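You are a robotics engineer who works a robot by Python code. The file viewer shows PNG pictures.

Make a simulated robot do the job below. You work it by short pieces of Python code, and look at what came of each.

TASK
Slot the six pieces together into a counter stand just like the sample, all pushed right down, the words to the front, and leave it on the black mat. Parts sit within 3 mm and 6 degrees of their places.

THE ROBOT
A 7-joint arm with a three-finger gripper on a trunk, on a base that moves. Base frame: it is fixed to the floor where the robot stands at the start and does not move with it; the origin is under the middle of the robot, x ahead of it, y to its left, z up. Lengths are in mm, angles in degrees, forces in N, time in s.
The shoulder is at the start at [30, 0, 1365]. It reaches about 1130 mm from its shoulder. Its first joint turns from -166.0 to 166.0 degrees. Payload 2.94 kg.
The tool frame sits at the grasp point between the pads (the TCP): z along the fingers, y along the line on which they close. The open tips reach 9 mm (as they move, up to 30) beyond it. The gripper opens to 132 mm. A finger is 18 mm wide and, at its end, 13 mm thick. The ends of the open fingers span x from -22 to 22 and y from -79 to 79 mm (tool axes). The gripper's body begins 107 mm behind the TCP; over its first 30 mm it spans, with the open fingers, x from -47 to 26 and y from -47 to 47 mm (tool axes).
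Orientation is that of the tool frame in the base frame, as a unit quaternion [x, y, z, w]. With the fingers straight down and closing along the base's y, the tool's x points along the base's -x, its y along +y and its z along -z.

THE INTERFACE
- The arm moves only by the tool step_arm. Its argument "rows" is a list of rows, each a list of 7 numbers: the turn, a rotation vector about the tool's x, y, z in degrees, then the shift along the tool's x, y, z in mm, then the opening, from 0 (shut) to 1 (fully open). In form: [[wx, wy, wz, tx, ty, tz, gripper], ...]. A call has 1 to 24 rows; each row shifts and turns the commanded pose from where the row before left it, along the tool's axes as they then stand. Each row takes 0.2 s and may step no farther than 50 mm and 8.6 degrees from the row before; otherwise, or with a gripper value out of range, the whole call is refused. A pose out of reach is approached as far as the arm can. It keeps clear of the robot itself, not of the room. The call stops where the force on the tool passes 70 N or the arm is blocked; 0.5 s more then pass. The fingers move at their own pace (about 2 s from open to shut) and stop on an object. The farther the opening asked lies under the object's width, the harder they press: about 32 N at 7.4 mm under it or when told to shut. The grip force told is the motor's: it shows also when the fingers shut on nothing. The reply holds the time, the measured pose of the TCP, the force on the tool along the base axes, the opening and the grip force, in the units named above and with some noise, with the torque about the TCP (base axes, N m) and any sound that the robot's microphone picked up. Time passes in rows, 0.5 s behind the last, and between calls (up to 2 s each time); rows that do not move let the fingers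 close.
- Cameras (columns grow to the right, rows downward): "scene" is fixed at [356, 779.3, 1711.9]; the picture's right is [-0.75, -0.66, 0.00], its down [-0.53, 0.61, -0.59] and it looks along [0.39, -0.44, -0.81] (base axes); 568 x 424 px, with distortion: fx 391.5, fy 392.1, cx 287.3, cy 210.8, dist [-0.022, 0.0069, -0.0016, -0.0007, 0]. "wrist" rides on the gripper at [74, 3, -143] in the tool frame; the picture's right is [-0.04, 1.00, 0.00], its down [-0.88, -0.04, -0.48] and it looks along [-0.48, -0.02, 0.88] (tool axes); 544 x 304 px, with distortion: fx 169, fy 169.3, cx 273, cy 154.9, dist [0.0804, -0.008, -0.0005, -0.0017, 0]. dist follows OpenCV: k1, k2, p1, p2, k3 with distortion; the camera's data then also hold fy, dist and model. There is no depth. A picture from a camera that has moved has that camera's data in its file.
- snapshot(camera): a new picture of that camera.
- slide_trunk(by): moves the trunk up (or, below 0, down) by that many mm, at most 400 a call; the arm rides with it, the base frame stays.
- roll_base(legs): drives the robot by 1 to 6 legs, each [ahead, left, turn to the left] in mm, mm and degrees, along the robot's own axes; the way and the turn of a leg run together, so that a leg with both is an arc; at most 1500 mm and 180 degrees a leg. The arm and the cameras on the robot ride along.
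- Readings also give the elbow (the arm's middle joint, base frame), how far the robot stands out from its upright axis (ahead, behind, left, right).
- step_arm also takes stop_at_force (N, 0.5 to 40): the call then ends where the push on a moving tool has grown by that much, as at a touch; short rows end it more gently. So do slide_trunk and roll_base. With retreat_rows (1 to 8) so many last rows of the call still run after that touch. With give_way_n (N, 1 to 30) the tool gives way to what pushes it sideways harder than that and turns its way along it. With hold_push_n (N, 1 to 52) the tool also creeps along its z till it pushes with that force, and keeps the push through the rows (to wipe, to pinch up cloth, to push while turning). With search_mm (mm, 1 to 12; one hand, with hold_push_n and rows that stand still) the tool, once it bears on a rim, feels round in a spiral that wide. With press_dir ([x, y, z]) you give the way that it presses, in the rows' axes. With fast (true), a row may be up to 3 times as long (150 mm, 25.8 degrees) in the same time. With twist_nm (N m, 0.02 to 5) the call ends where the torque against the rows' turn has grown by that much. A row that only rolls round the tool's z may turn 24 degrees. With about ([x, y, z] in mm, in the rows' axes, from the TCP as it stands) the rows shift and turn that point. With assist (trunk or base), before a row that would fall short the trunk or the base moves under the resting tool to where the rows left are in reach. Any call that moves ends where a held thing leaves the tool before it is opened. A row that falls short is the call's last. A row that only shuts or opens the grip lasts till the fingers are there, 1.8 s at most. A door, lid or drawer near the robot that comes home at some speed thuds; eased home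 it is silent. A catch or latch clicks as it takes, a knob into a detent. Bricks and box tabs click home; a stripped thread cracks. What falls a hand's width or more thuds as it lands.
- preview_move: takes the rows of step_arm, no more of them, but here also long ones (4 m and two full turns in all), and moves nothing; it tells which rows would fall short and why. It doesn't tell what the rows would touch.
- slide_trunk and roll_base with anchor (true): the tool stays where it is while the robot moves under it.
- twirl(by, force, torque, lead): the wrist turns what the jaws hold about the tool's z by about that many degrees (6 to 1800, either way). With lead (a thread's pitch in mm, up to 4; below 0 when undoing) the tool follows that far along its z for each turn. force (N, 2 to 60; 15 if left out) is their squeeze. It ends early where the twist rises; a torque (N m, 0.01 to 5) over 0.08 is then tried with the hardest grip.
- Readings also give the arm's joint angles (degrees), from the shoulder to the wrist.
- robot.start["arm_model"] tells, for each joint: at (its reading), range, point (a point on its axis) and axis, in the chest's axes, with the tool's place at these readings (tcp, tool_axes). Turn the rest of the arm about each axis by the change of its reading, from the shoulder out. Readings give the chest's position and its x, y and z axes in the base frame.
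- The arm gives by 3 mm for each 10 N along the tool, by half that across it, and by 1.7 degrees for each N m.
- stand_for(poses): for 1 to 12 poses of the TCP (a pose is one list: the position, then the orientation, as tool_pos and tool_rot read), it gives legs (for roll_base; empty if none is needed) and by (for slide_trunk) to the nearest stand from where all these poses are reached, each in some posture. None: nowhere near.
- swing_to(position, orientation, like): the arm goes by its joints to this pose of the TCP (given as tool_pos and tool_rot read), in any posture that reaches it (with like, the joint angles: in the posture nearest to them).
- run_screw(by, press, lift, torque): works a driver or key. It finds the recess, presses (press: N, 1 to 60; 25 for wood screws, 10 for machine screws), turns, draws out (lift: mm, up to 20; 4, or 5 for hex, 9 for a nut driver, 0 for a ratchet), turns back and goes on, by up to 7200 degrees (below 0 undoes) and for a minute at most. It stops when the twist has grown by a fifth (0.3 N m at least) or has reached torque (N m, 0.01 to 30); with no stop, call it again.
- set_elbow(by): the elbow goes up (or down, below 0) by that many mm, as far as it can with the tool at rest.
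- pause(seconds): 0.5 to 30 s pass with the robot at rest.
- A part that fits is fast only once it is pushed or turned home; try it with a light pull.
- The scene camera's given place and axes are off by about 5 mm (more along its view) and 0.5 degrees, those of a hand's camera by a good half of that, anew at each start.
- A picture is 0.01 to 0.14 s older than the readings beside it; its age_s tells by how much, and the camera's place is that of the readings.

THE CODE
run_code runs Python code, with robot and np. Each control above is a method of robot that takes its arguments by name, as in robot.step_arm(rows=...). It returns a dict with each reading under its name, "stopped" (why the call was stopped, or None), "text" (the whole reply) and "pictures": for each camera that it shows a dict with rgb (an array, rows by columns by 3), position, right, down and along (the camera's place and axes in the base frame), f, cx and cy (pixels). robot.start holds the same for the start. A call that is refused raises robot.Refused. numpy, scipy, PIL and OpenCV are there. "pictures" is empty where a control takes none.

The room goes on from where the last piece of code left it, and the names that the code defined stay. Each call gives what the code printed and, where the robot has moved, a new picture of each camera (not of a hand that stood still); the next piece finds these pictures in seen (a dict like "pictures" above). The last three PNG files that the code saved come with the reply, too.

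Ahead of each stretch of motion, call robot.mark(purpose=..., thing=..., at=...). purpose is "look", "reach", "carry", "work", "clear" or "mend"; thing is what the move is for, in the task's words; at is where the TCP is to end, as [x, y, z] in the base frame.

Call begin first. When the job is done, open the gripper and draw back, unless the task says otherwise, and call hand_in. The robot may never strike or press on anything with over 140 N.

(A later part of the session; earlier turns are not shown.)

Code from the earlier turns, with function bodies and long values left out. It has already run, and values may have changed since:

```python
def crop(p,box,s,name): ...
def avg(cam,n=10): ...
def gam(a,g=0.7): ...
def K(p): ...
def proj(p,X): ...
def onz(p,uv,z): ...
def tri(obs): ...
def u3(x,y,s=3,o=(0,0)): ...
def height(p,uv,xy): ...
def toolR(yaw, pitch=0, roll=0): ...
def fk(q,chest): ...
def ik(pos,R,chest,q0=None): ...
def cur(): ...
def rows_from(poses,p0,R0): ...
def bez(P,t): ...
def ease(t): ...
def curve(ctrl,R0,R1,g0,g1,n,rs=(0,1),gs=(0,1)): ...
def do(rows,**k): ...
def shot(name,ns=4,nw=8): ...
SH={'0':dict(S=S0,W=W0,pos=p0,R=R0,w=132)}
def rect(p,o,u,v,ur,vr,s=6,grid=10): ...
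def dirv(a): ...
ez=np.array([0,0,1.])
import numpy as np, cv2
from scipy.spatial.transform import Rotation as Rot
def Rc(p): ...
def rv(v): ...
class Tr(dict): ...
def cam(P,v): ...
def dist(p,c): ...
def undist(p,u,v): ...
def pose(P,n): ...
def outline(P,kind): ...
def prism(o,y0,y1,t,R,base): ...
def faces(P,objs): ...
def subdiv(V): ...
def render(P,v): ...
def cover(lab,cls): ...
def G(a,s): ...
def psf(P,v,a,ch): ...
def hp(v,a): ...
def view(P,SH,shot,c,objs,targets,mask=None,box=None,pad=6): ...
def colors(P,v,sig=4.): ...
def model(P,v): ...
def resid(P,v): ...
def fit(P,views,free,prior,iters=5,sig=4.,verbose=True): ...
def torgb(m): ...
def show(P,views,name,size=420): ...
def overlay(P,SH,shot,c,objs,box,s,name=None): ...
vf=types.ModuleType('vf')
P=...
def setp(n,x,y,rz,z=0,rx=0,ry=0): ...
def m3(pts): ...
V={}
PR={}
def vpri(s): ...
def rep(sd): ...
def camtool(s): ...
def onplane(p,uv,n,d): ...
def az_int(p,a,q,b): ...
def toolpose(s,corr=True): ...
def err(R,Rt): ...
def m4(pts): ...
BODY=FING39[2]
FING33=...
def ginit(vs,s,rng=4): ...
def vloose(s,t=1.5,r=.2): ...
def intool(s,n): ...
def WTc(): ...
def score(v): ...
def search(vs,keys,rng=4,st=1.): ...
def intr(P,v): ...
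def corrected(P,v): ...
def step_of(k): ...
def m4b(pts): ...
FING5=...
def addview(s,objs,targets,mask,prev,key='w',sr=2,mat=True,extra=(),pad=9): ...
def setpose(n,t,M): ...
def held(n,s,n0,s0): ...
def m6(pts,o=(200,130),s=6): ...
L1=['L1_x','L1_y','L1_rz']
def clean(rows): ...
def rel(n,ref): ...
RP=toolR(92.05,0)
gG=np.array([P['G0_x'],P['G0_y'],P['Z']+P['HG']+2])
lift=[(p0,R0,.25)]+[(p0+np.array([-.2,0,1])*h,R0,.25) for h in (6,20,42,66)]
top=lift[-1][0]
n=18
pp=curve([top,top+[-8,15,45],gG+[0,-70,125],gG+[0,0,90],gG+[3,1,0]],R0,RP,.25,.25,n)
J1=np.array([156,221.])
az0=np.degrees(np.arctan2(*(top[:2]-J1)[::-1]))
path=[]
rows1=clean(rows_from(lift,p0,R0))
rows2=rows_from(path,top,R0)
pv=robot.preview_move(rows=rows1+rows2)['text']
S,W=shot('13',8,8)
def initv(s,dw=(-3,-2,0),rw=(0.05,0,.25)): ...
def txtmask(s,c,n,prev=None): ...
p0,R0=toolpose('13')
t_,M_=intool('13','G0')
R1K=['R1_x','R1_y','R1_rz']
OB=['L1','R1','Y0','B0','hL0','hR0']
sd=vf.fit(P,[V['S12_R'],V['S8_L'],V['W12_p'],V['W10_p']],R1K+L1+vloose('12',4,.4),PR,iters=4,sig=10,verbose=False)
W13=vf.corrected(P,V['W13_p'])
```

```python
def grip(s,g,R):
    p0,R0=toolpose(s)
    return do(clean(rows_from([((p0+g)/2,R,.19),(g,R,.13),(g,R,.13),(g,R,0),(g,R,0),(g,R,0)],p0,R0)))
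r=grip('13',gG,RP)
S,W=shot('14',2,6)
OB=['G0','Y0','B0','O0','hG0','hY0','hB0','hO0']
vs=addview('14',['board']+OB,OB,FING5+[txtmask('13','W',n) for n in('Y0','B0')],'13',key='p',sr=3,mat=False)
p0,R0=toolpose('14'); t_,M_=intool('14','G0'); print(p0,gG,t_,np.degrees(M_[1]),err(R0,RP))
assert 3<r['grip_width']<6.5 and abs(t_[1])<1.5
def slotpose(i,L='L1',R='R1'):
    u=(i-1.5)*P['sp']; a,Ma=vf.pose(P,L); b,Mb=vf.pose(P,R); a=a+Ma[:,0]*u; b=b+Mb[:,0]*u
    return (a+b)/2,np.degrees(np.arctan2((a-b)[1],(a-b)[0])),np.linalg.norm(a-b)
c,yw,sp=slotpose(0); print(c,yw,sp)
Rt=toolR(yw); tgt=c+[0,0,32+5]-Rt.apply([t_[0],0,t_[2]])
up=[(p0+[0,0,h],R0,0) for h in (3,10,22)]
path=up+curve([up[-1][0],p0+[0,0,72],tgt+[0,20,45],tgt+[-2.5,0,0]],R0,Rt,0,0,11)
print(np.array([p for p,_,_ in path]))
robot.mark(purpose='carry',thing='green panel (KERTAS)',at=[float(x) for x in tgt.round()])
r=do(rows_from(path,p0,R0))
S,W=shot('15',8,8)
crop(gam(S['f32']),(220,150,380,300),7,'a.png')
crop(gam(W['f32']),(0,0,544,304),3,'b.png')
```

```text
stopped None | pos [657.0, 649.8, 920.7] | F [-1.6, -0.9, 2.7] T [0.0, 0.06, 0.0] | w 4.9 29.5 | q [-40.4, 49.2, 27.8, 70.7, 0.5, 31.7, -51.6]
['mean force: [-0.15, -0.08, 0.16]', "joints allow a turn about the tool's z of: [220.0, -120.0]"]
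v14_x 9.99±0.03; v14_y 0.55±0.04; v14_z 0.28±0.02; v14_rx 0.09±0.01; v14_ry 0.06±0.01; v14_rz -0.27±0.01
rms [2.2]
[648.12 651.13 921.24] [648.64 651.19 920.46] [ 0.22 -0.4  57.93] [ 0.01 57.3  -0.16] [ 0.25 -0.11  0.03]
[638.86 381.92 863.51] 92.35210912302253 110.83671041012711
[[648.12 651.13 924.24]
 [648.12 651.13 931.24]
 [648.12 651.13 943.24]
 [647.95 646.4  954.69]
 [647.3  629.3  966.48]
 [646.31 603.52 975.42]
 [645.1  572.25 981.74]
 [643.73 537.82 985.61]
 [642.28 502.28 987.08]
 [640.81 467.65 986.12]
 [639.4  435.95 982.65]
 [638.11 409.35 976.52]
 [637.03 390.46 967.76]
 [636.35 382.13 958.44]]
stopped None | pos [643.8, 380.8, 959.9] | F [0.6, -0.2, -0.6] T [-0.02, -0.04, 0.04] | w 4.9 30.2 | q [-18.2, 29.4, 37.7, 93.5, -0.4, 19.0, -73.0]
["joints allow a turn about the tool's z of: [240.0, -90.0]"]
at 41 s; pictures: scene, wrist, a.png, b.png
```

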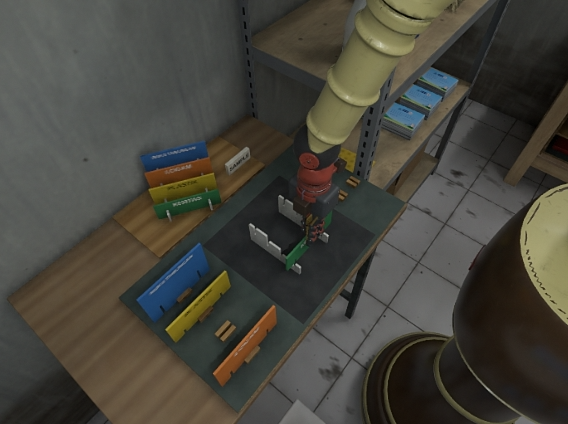

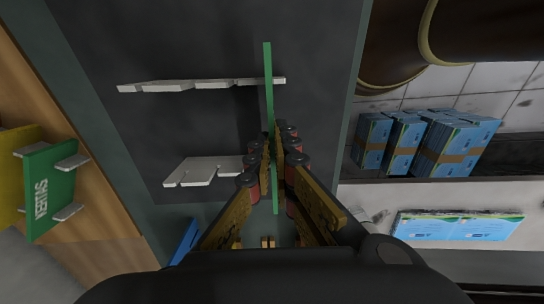

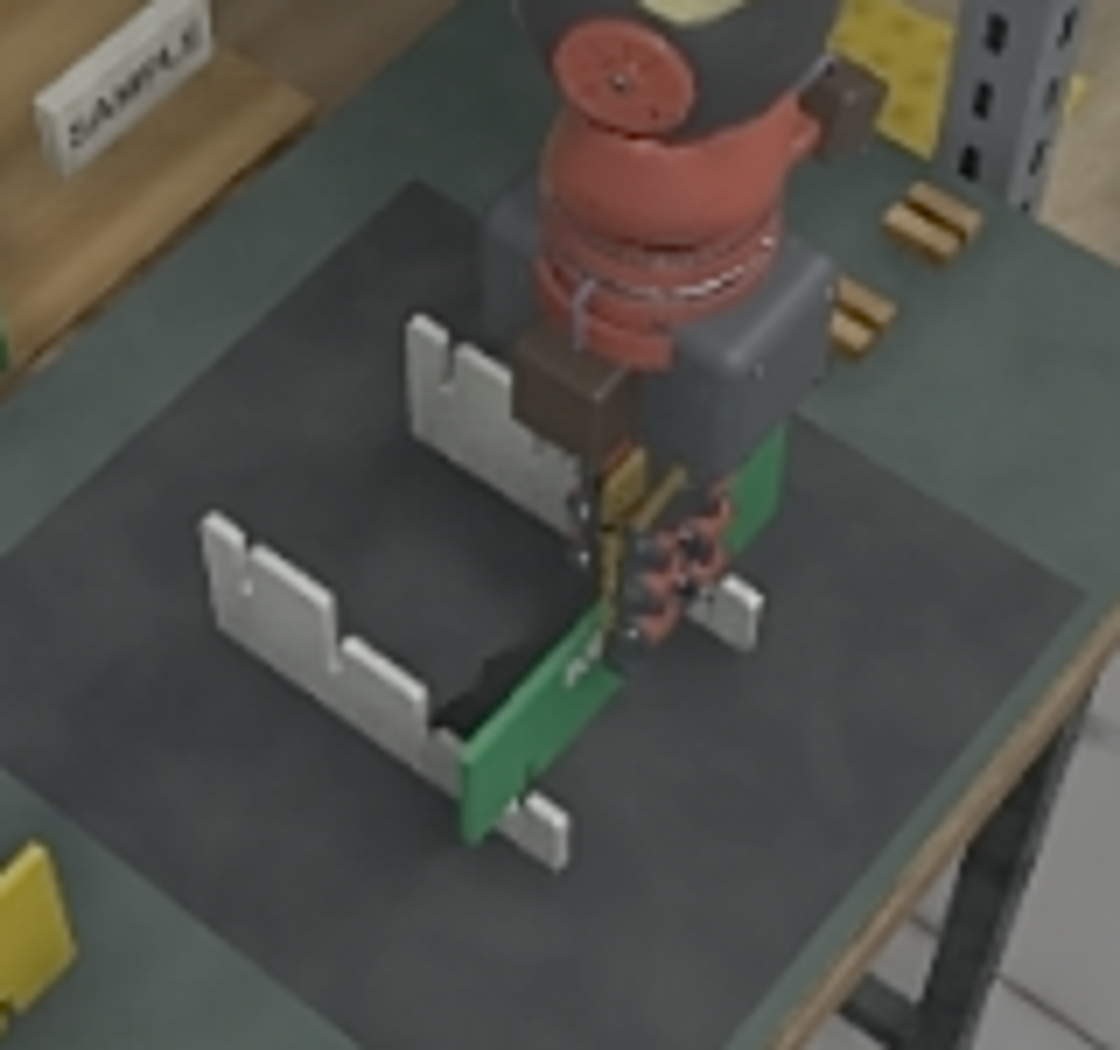

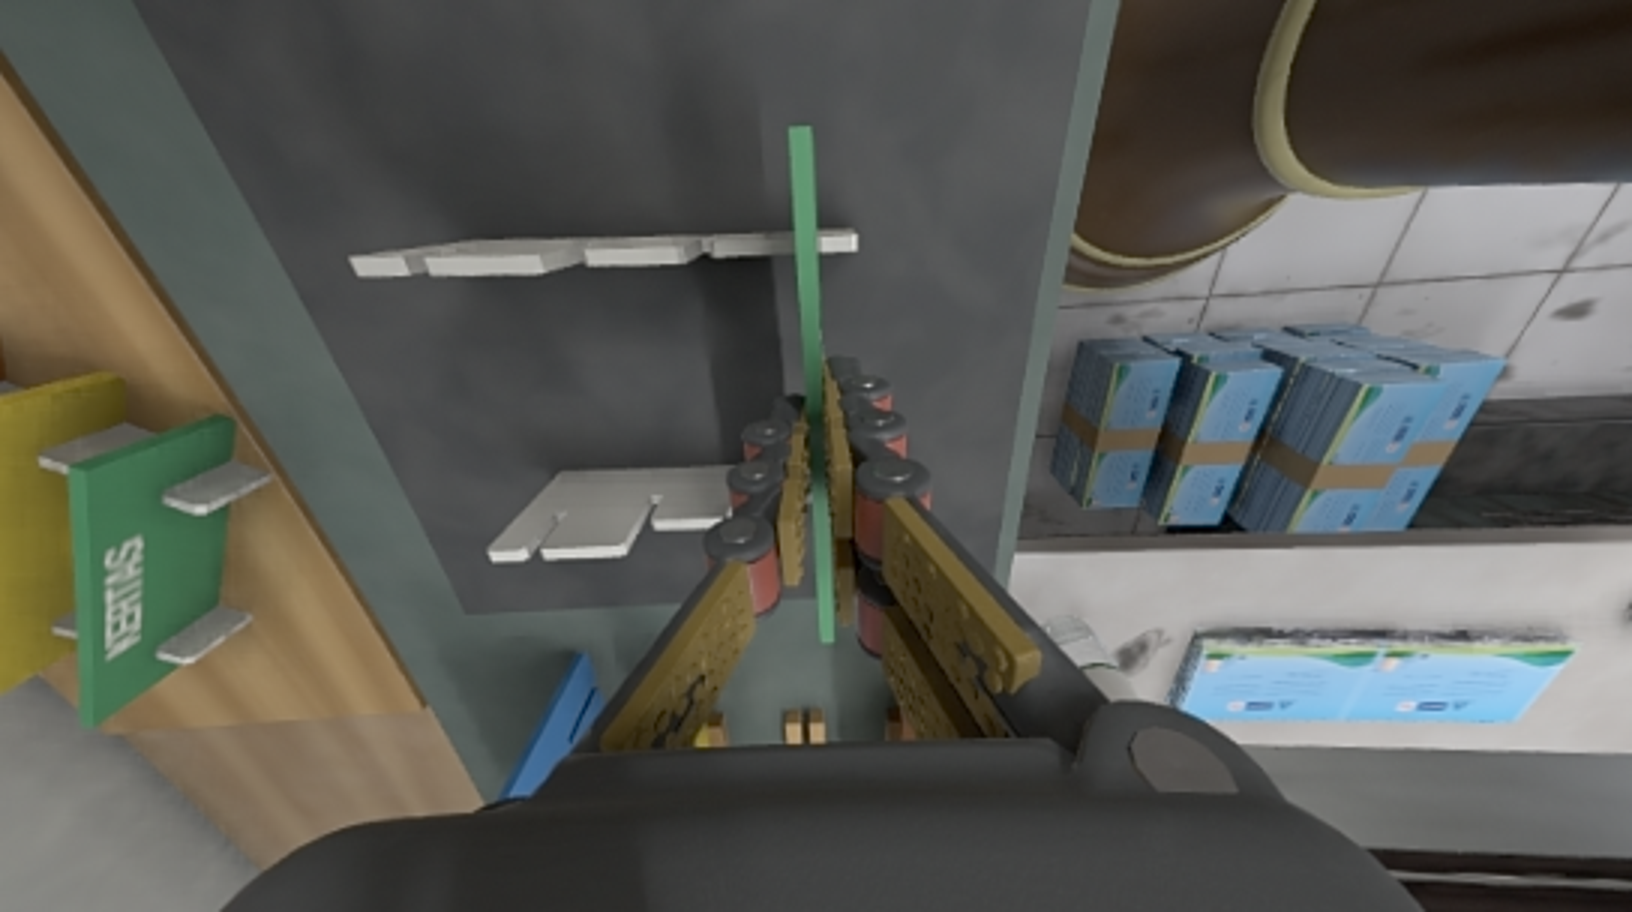

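```python
def setv(s,p):
    initv(s,np.array(p)-toolpose(s,False)[0])
def cross(n,i,L='L1',R='R1'):
    t,M=vf.pose(P,n); u=(i-1.5)*P['sp']; out=[]
    for sd_,sg in((L,1),(R,-1)):
        a,Ma=vf.pose(P,sd_); out.append(Ma.T@(t+M[:,0]*sg*P['ps']/2-a)-[u,0,0])
    return np.array(out)
def hover(s,n,n0,s0,guess,static,L='L1',R='R1',i=0,sr=3,mask=FING5):
    setv(s,guess); held(n,s,n0,s0)
    pm=m3([(783,118),(818,118),(840,650),(812,650)]) if n[0]=='G' else m3([(775,60),(820,60),(842,680),(812,680)])
    v=V['W'+s+'_p']=vf.view(P,SH,s,'W',['board','mat']+static,static,mask=mask+[pm],pad=9)
    search([v],['v'+s+'_x','v'+s+'_y'],sr)
    vm=V['W'+s+'_m']=vf.view(P,SH,s,'W',['mat'],['mat'],mask=mask+[pm])
    vf.fit(P,[v,vm],vloose(s,15,.4),PR,iters=6,sig=12,verbose=False)
    held(n,s,n0,s0); print('rms',v['rms'],'tool',toolpose(s)[0],'by grasp\n',cross(n,i,L,R),[round(P[n+'_'+a],2) for a in vf.A6])
    vh=V['W'+s+'_h']=vf.view(P,SH,s,'W',['mat']+static+[n],[n],mask=[m3([(780,350),(860,350),(860,590),(780,590)]),BODY])
    ks=[n+'_'+a for a in vf.A6]
    for k in ks: PR[k]=(P[k],.15 if '_r' in k else .5)
    vf.fit(P,[vh],ks,PR,iters=4,sig=12,verbose=False); print('by picture\n',cross(n,i,L,R),[round(P[k],2) for k in ks],vh['rms'])
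hover('15','G15','G0','14',tgt,['L1','R1'])
a=vf.overlay(P,SH,'15','W',['mat','L1','R1','G15'],(100,25,320,225),5,'a.png')
a=vf.overlay(P,SH,'15','S',['L1','R1','G15'],(240,185,345,282),10,'b.png')
```

```text
rms 2.976075422779833 tool [638.5  381.49 959.09] by grasp
 [[ 0.23 -0.92 37.29]
 [-0.03 -0.59 38.  ]] [638.99, 381.17, 37.85, 0.09, 0.37, 92.22]
by picture
 [[-0.04 -0.97 37.95]
 [-0.19 -0.64 38.54]] [638.78, 381.11, 38.44, -0.05, 0.31, 92.28] 2.1169102660408963
at 41 s; pictures: a.png, b.png
```

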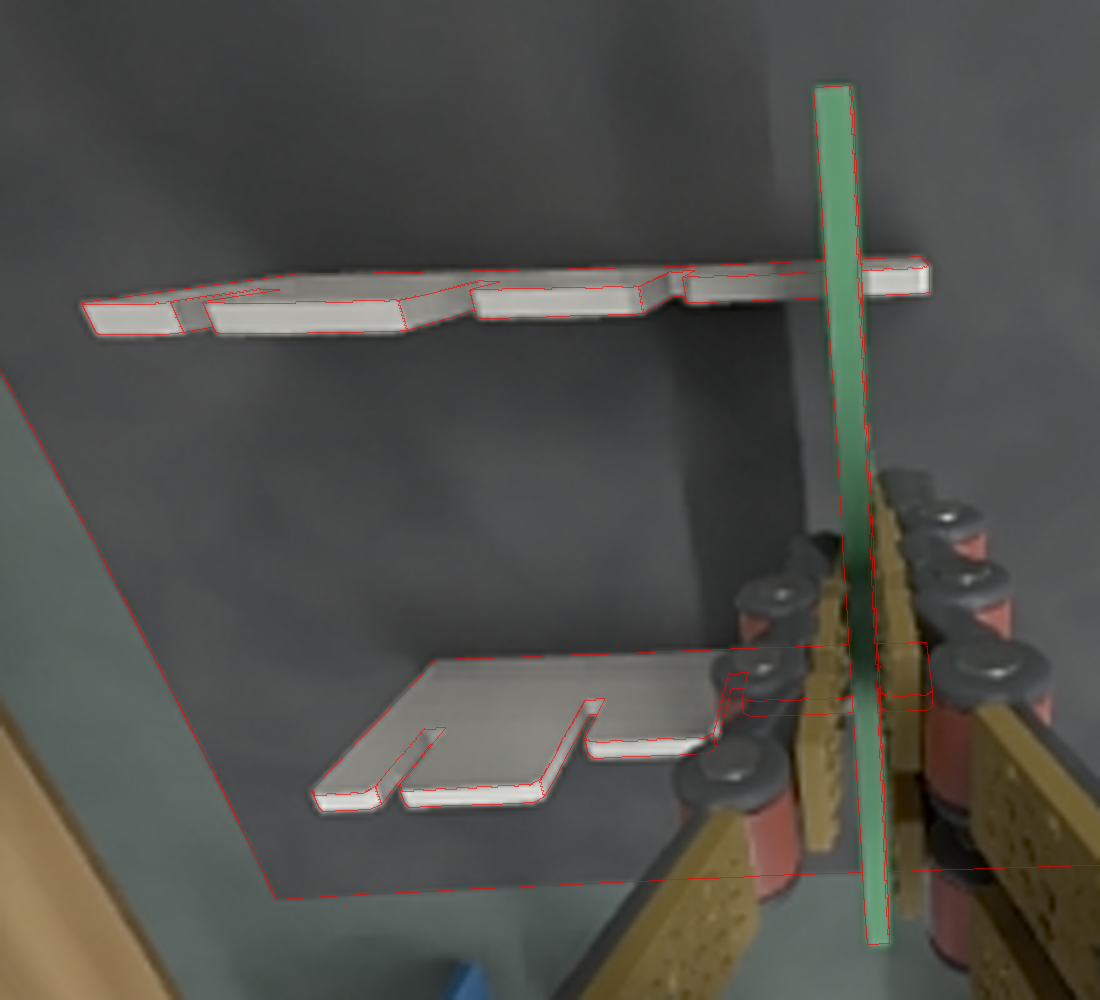

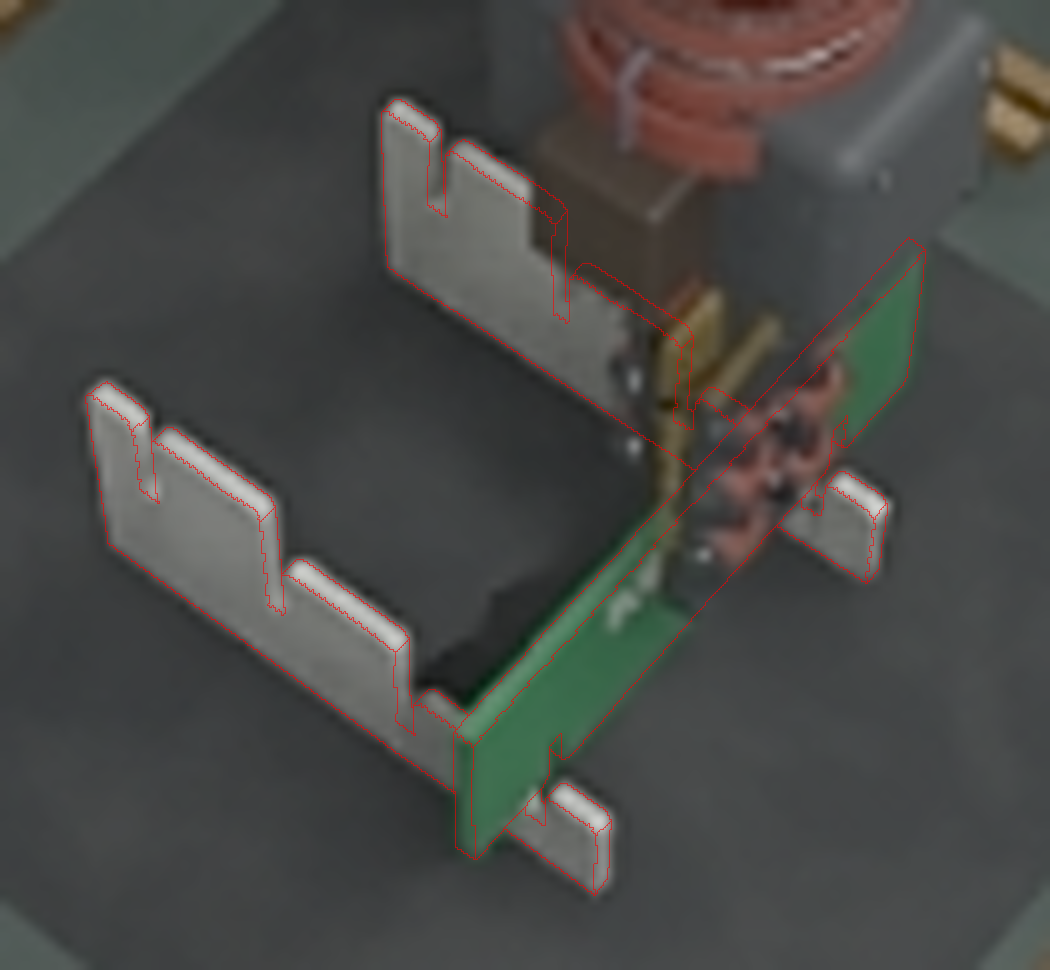

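```python
def lower(s,n,i,zs,L='L1',R='R1',g=0,**k):
    p0,R0=toolpose(s); t,M=vf.pose(P,n); c,yw,_=slotpose(i,L,R)
    dR=Rot.from_euler('z',yw,degrees=True)*Rot.from_matrix(M).inv()
    R1=dR*R0; base=c+dR.apply(p0-t); path=[]
    for j,z in enumerate(zs):
        f=min(1,(j+1)/2); q=base+[0,0,z]; q[:2]=p0[:2]+(q[:2]-p0[:2])*f
        path.append((q,Rot.from_rotvec(dR.as_rotvec()*f)*R0,g))
    print('corr',base[:2]-p0[:2],dR.as_rotvec(degrees=True),'seat z',base[2])
    return clean(rows_from(path,p0,R0)),base
rows,base=lower('15','G15',0,[36.5,34.5,32,29,26,23,20,17.5,15,12.5,10,7.5,5,3,1.5,0.3,-.8,-1.8])
robot.mark(purpose='work',thing='green panel (KERTAS)',at=[float(x) for x in base.round()])
r=do(rows,stop_at_force=3.0)
S,W=shot('16',8,8)
crop(gam(S['f32']),(220,150,380,300),7,'a.png')
crop(gam(W['f32']),(0,0,544,304),3,'b.png')
```

```text
corr [0.14 0.5 ] [0.3  0.06 0.08] seat z 920.8455279307832
stopped stopped in row 11: the force on the tool changed by as much as was asked; the commanded pose now lies on the row's line, as far along as the tool got | pos [644.1, 383.0, 936.1] | F [0.0, 0.4, 0.0] T [0.0, -0.01, 0.01] | w 4.9 30.0 | q [-18.2, 32.2, 38.4, 91.7, 0.8, 17.7, -74.7]
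["joints allow a turn about the tool's z of: [240.0, -90.0]", "stopped in row 11: the force on the tool changed by as much as was asked; the commanded pose now lies on the row's line, as far along as the tool got"]
at 44 s; pictures: scene, wrist, a.png, b.png
```

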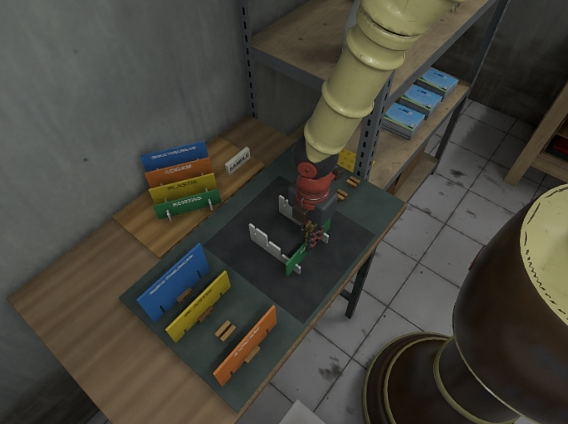

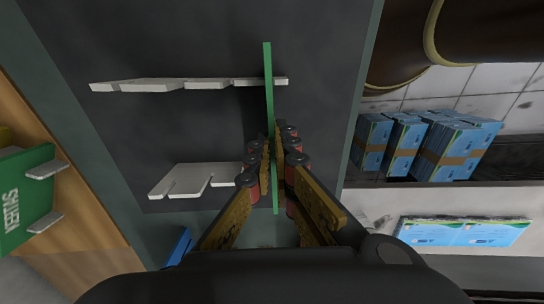

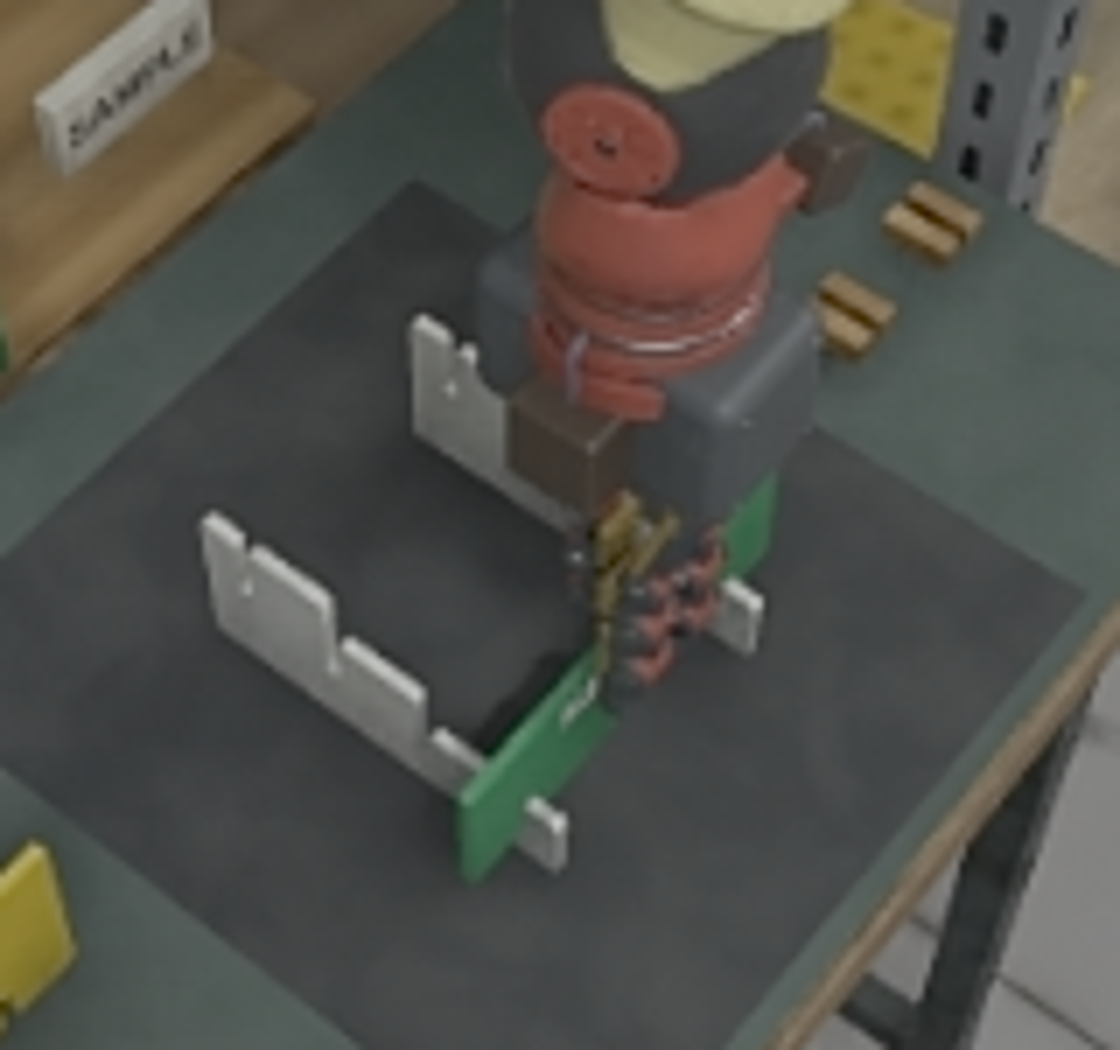

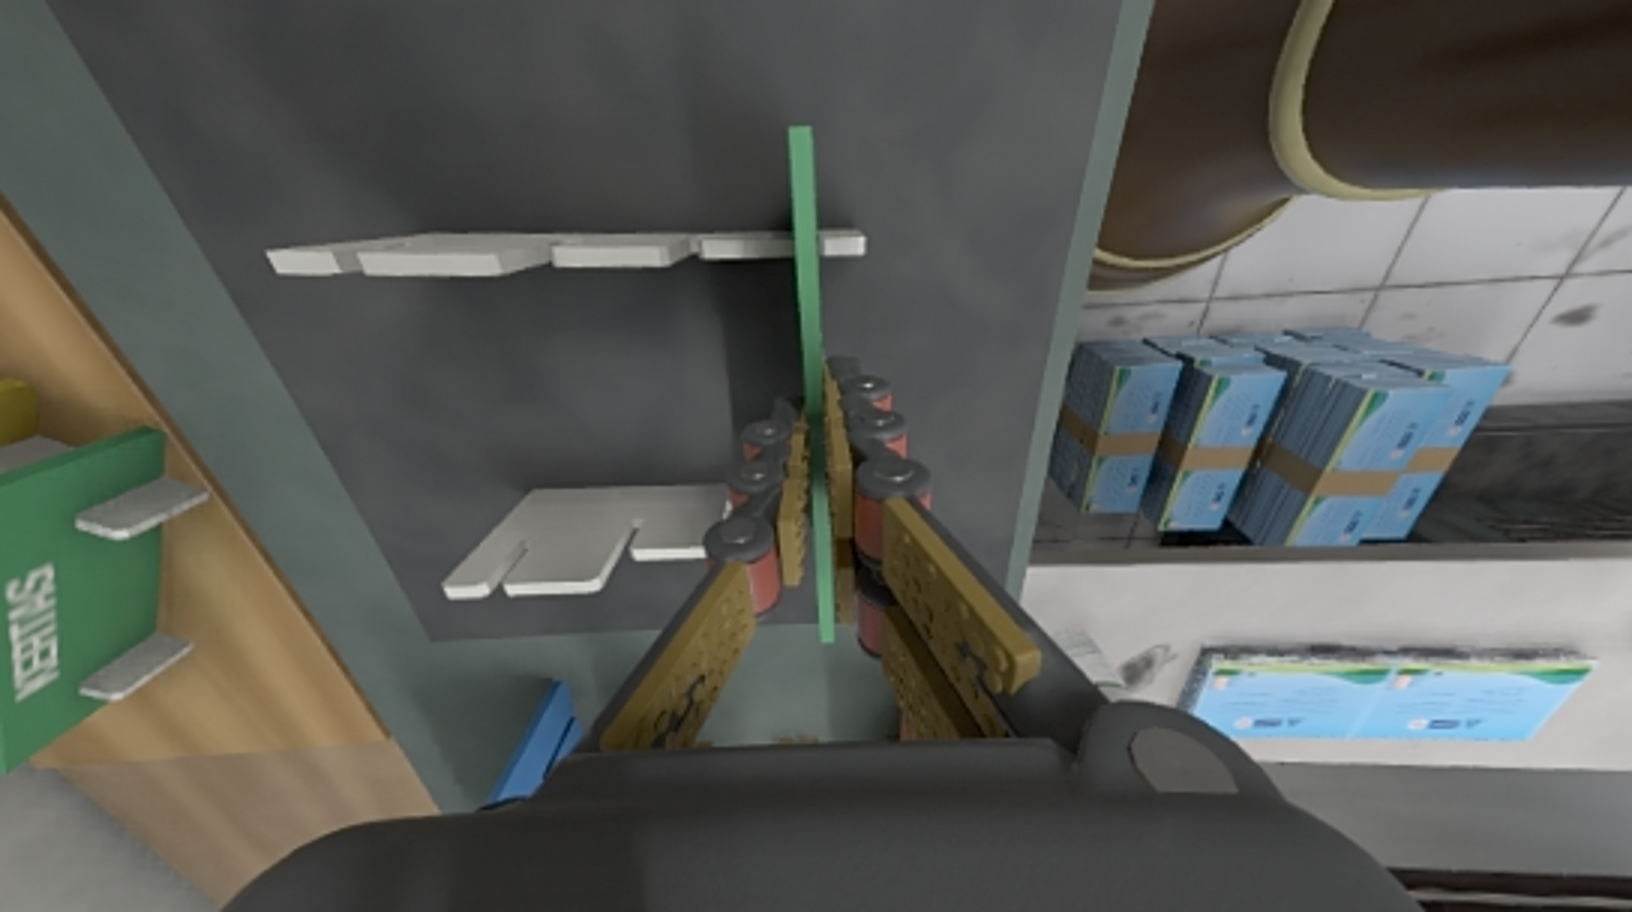

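```python
def cp(n,m):
    for a in vf.A6: P[n+'_'+a]=P[m+'_'+a]
cp('L2','L1'); cp('R2','R1')
s='16'; setv(s,base+[0,1,14]); held('G16',s,'G15','15')
pm=m3([(783,118),(818,118),(840,650),(812,650)])
vm=vf.view(P,SH,s,'W',['mat'],['mat'],mask=FING5+[pm]); vL=vf.view(P,SH,s,'W',['L2'],['L2'],mask=FING5+[pm],pad=9); vR=vf.view(P,SH,s,'W',['R2'],['R2'],mask=FING5+[pm],pad=9)
search([vL],['v16_x','v16_y'],3)
rep(vf.fit(P,[vm,vL],vloose(s,15,.4),PR,iters=6,sig=12,verbose=False))
held('G16',s,'G15','15')
search([vR],['R2_y'],2,.5); search([vR],['R2_rz'],1.5,.5)
def m7(pts): return [u3(*p,7,(220,150)) for p in pts]
HM=m7([(470,250),(830,250),(820,440),(735,510),(725,600),(670,690),(600,720),(560,730),(555,705),(590,670),(560,540),(500,470),(500,395),(470,370)])
vS=vf.view(P,SH,s,'S',['L2','R2','G16'],['L2','R2','G16'],mask=[HM])
vh=vf.view(P,SH,s,'W',['mat','R2','G16'],['G16'],mask=[m3([(780,350),(860,350),(860,590),(780,590)]),BODY])
ks=[n+'_'+a for n in('L2','R2') for a in('x','y','rz','rx')]; kg=['G16_'+a for a in vf.A6]
for k in kg: PR[k]=(P[k],.2 if '_r' in k else .7)
rep(vf.fit(P,[vm,vL,vR,vS,vh],vloose(s,15,.4)+ks+kg,PR,iters=8,sig=12,verbose=False))
print(cross('G16',0,'L2','R2')); held('G16',s,'G15','15'); print(cross('G16',0,'L2','R2')); print([slotpose(i,'L2','R2') for i in (0,3)])
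a=vf.overlay(P,SH,s,'W',['mat','L2','R2','G16'],(80,25,320,225),5,'a.png')
```

```text
v16_x 6.40±0.10; v16_y 0.51±0.07; v16_z 2.27±0.06; v16_rx 0.14±0.02; v16_ry 0.28±0.02; v16_rz -0.34±0.02
v16_x 6.72±0.06; v16_y -0.03±0.05; v16_z 2.28±0.04; v16_rx -0.05±0.01; v16_ry 0.26±0.01; v16_rz -0.37±0.01; L2_x 696.46±0.05; L2_y 439.95±0.06; L2_rz 1.65±0.03; L2_rx -0.01±0.06; R2_x 700.04±0.05; R2_y 329.05±0.04; R2_rz 1.73±0.02; R2_rx 0.06±0.03; G16_x 637.85±0.08; G16_y 383.09±0.11; G16_z 16.01±0.21; G16_rx 0.30±0.08; G16_ry 0.25±0.11; G16_rz 92.84±0.03
[[-1.22  0.08 15.57]
 [ 0.68  0.66 16.05]]
[[-1.21  0.33 14.63]
 [ 0.62  0.91 14.76]]
[(array([638.13, 382.73, 863.51]), np.float64(91.8486976272638), np.float64(111.04866069087502)), (array([758.37, 386.28, 863.51]), np.float64(91.8489488536051), np.float64(110.8726552487476))]
at 44 s; pictures: a.png
```

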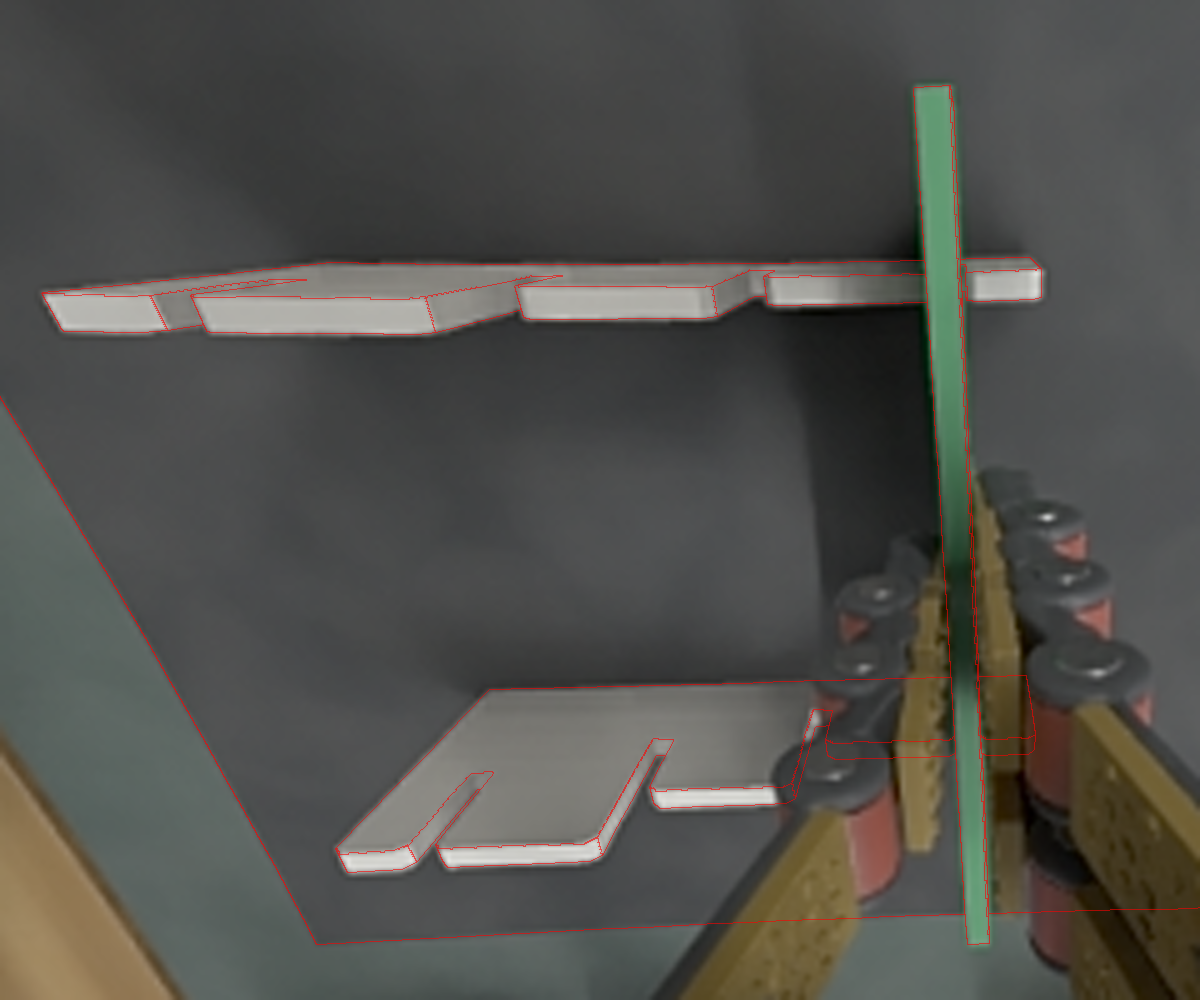

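```python
rows,base=lower('16','G16',0,[15,14.8,13.5,12,10,8,6,4,2.5,1,0,-1,-2,-3,-4],'L2','R2')
r=do(rows,stop_at_force=10.0)
S,W=shot('17',8,8)
def assess(s,n,n0,s0,guess,L0_,R0_,L,R,i,others=(),hm=None,mask=FING5,pm=pm):
    cp(L,L0_); cp(R,R0_); setv(s,guess); others=list(others)
    vm=vf.view(P,SH,s,'W',['mat'],['mat'],mask=mask+[pm]); vA=vf.view(P,SH,s,'W',['mat',L,R]+others,[L,R]+others,mask=mask+[pm],pad=12)
    x0=np.array([P['v'+s+'_'+a] for a in 'xyz']); dz=Rc(SH[s]['W'])@ez; best=[]
    for d in np.arange(-4,4.1,1):
        for a,x in zip('xyz',x0+d*dz): P['v'+s+'_'+a]=float(x)
        best.append((score(vA),d))
    for a,x in zip('xyz',x0+max(best)[1]*dz): P['v'+s+'_'+a]=float(x)
    search([vA],['v'+s+'_x','v'+s+'_y'],2)
    vf.fit(P,[vm,vA],vloose(s,15,.4),PR,iters=5,sig=12,verbose=False); held(n,s,n0,s0)
    vs=[vm,vA]
    if hm is not None: vs.append(vf.view(P,SH,s,'S',[L,R,n]+others,[L,R],mask=[hm]))
    ks=[m+'_'+a for m in [L,R]+others for a in('x','y','rz')]
    rep(vf.fit(P,vs,vloose(s,15,.4)+ks,PR,iters=6,sig=12,verbose=False)); held(n,s,n0,s0)
    print('rms',vA['rms'],'tool',toolpose(s)[0],toolpose(s)[0]-SH[s]['pos'],[round(P[n+'_'+a],2) for a in vf.A6]); print(cross(n,i,L,R)); print([slotpose(j,L,R) for j in (0,3)])
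    vf.overlay(P,SH,s,'W',['mat',L,R,n]+others,(50,10,450,240),4,'a.png')
assess('17','G17','G15','15',np.array(r['tool_pos'])+[-6,0,-.5],'L2','R2','L3','R3',0,hm=[p+[-.5,2] for p in HM])
crop(gam(S['f32']),(220,150,380,300),7,'b.png')
```

```text
corr [-0.01 -0.69] [ 0.08 -0.32 -0.95] seat z 920.8455279307833
stopped None | pos [643.6, 381.9, 920.7] | F [-1.2, 0.8, 4.2] T [-0.01, 0.07, 0.03] | w 4.9 30.5 | q [-18.1, 34.0, 38.9, 90.5, 1.1, 16.3, -74.1]
["joints allow a turn about the tool's z of: [240.0, -100.0]"]
v17_x 5.20±0.06; v17_y 0.40±0.04; v17_z 1.11±0.04; v17_rx 0.09±0.01; v17_ry 0.34±0.01; v17_rz -0.25±0.01; L3_x 696.97±0.05; L3_y 439.39±0.03; L3_rz 1.72±0.03; R3_x 700.33±0.05; R3_y 329.12±0.03; R3_rz 1.71±0.02
rms 2.5241564190288184 tool [638.87 382.39 919.97] [-4.73  0.49 -0.73] [638.74, 382.39, -0.68, 0.34, -0.08, 91.75]
[[ 0.2   0.04 -0.8 ]
 [ 0.22 -0.17 -0.96]]
[(array([638.53, 382.45, 863.51]), np.float64(91.74026262596703), np.float64(110.3025466042994)), (array([758.77, 386.05, 863.51]), np.float64(91.740254845653), np.float64(110.33843275419646))]
at 47 s; pictures: scene, wrist, a.png, b.png
```

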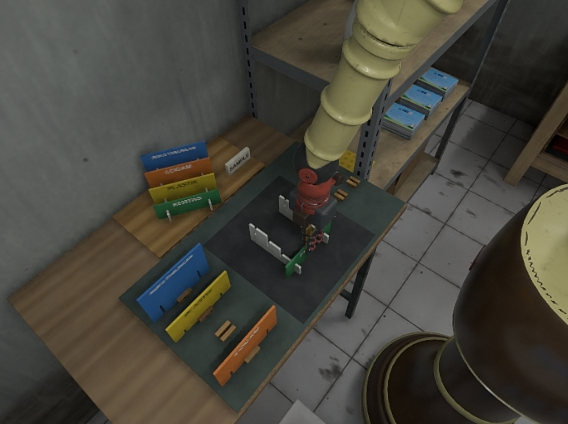

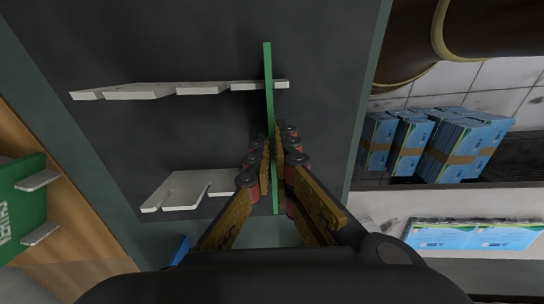

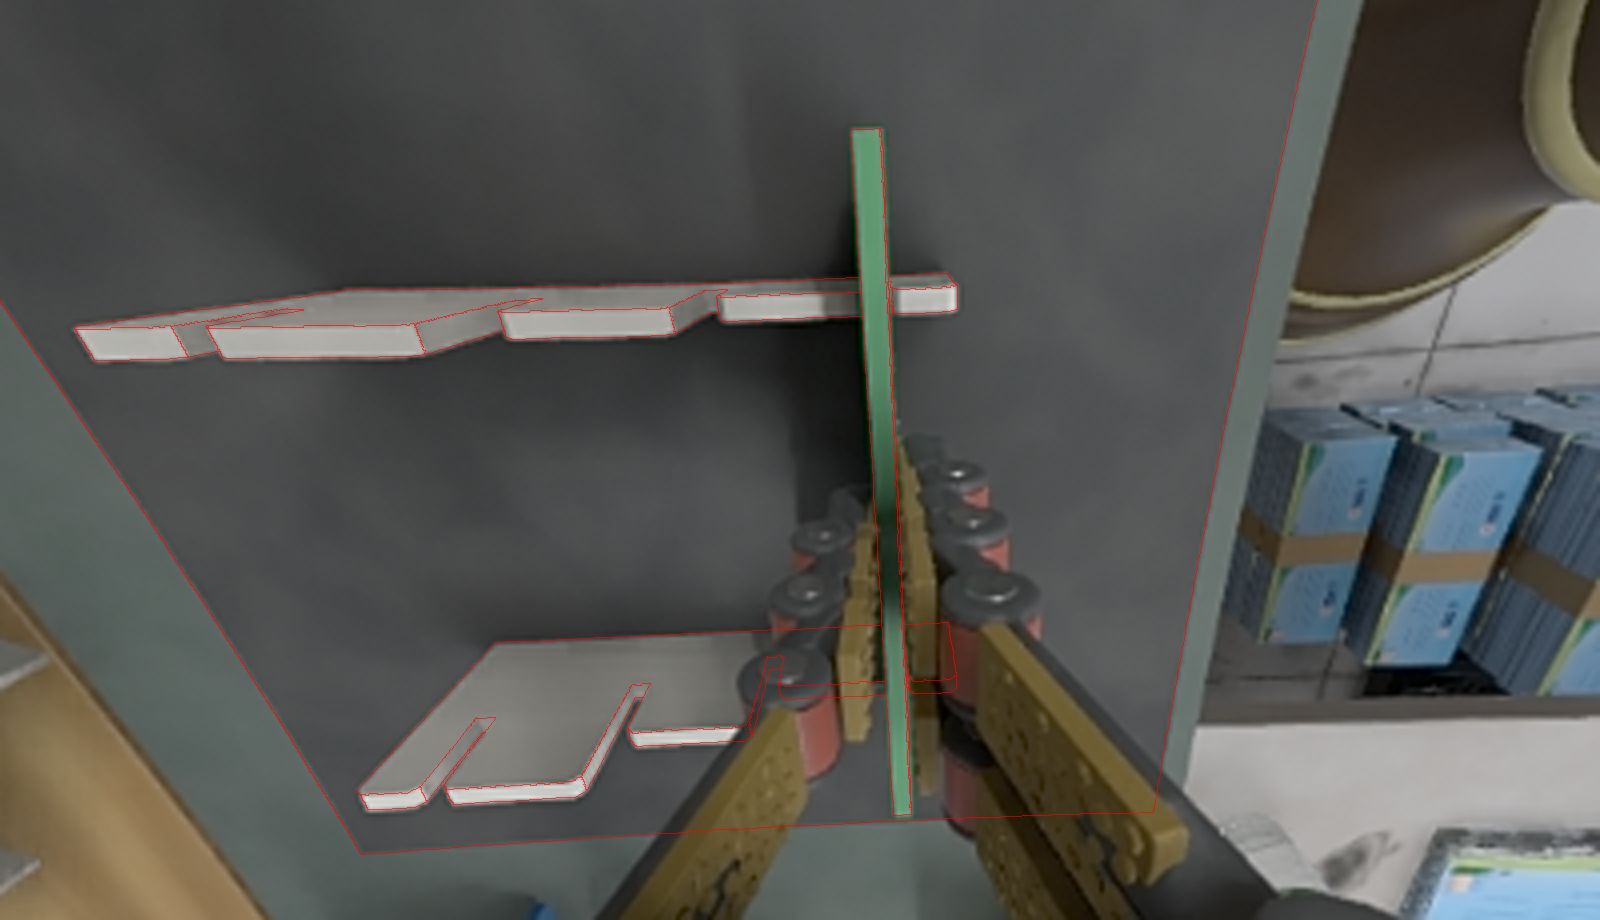

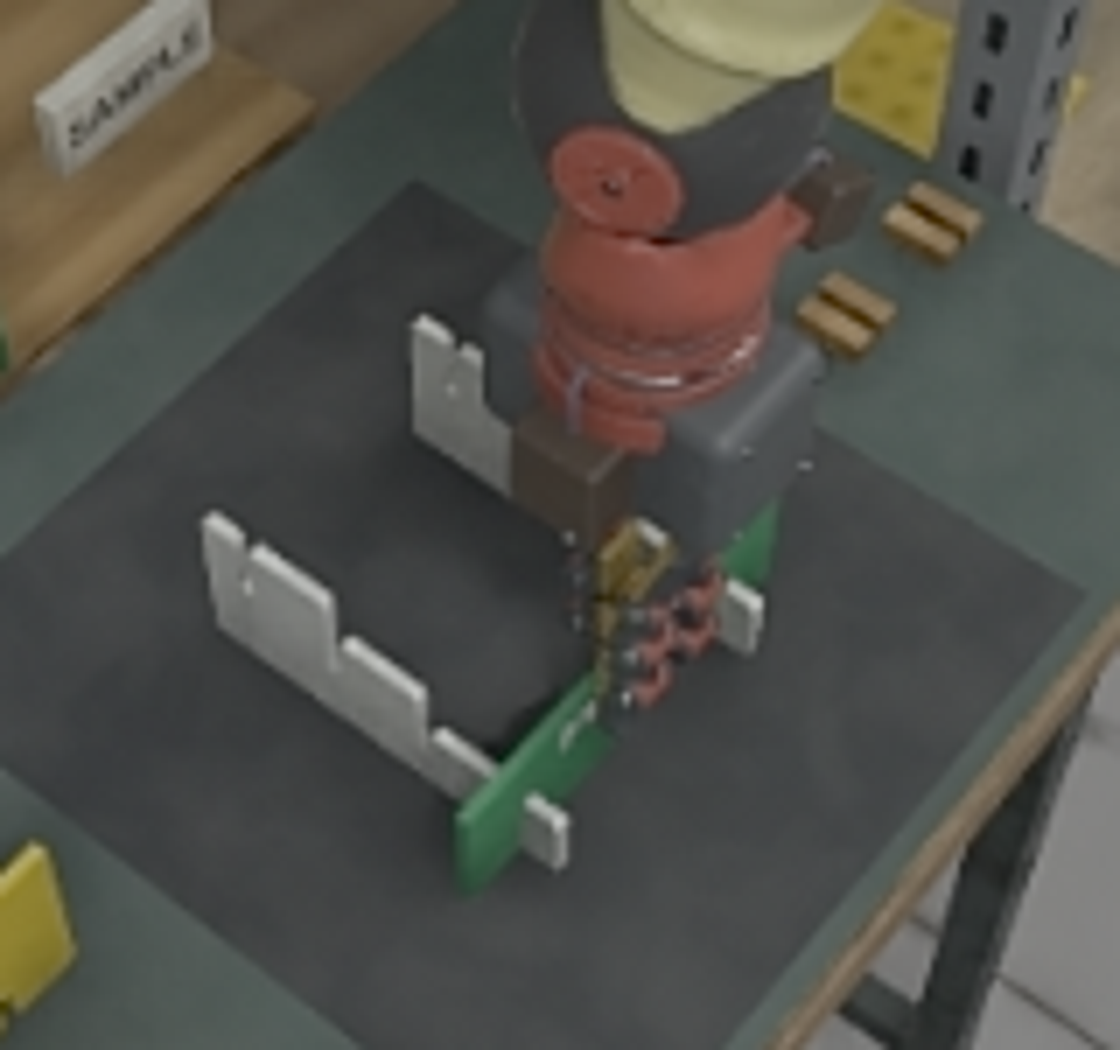

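```python
def go_next(s,n,name,prevname,zc,open_=.2,comp=(2.2,-.6,1.0),nrow=13):
    p0,R0=toolpose(s); g=np.array([P[n+'_x'],P[n+'_y'],P['Z']+P['H'+n[0]]+2])
    lift=[(p0,R0,open_)]+[(p0+[0,0,h],R0,open_) for h in (6,20,40)]; top=lift[-1][0]
    path=curve([top,[top[0],top[1]+15,zc+10],[g[0],g[1]-150,zc+35],[g[0],g[1],zc+25],g+comp],R0,RP,open_,.25,nrow,gs=(0,.15))
    return g,top,clean(rows_from(lift,p0,R0)),clean(rows_from(path,top,R0)),path
gY,top,rows1,rows2,path=go_next('17','Y0','','',985)
print(np.c_[np.array([p for p,_,_ in path]),np.linalg.norm(np.array(rows2)[:,3:6],axis=1)])
robot.mark(purpose='clear',thing='green panel (KERTAS)',at=[float(x) for x in top.round()])
r=do(rows1)
S,W=shot('18',6,6)
robot.mark(purpose='reach',thing='yellow panel (PLASTIK)',at=[float(x) for x in gY.round()])
r=do(rows2)
S,W=shot('19',4,8)
setv('19',np.array(r['tool_pos'])+[-9,1,0])
OB=['Y0','B0','O0','hG0','hY0','hB0']
vs=addview('19',['board']+OB,OB,FING33+[txtmask('19','W','B0')],'19',key='p',sr=3,mat=False)
p0,R0=toolpose('19'); t_,M_=intool('19','Y0'); print(p0,gY,p0-SH['19']['pos'],t_,np.degrees(M_[1]),err(R0,RP))
a=vf.overlay(P,SH,'19','W',OB,(0,0,544,304),3,'a.png')
```

```text
[[ 640.79  388.71  968.95   11.14]
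 [ 647.24  402.24  978.86   17.97]
 [ 656.86  421.89  987.59   23.56]
 [ 668.06  446.45  994.61   27.89]
 [ 679.6   474.76  999.6    30.97]
 [ 690.52  505.59 1002.27   32.82]
 [ 700.14  537.62 1002.28   33.44]
 [ 708.    569.34  999.27   32.82]
 [ 713.86  599.04  992.81   30.96]
 [ 717.7   624.59  982.42   27.85]
 [ 719.78  643.05  968.1    23.46]
 [ 720.67  651.77  952.5    17.89]
 [ 721.05  653.26  941.4    11.21]]
stopped None | pos [644.9, 382.0, 958.7] | F [0.2, 0.2, 0.0] T [-0.03, 0.01, 0.01] | w 26.1 0.0 | q [-18.1, 29.5, 38.0, 93.4, 0.7, 18.7, -73.6]
["joints allow a turn about the tool's z of: [240.0, -100.0]"]
stopped None | pos [727.8, 650.4, 943.1] | F [-0.6, -0.4, 0.3] T [0.01, 0.0, 0.0] | w 32.7 0.0 | q [-37.0, 53.7, 23.9, 62.2, -0.4, 39.3, -54.1]
["joints allow a turn about the tool's z of: [220.0, -110.0]"]
v19_x 8.07±0.03; v19_y 0.90±0.05; v19_z -0.47±0.02; v19_rx -0.08±0.01; v19_ry -0.02±0.01; v19_rz -0.23±0.01
rms [3.7]
[719.75 653.14 943.93] [718.85 653.86 940.4 ] [-8.05  2.74  0.83] [-0.5   1.86 80.61] [ 0.28 57.29 -0.74] [ 0.2  -0.7  -0.25]
at 53 s; pictures: scene, wrist, a.png
```

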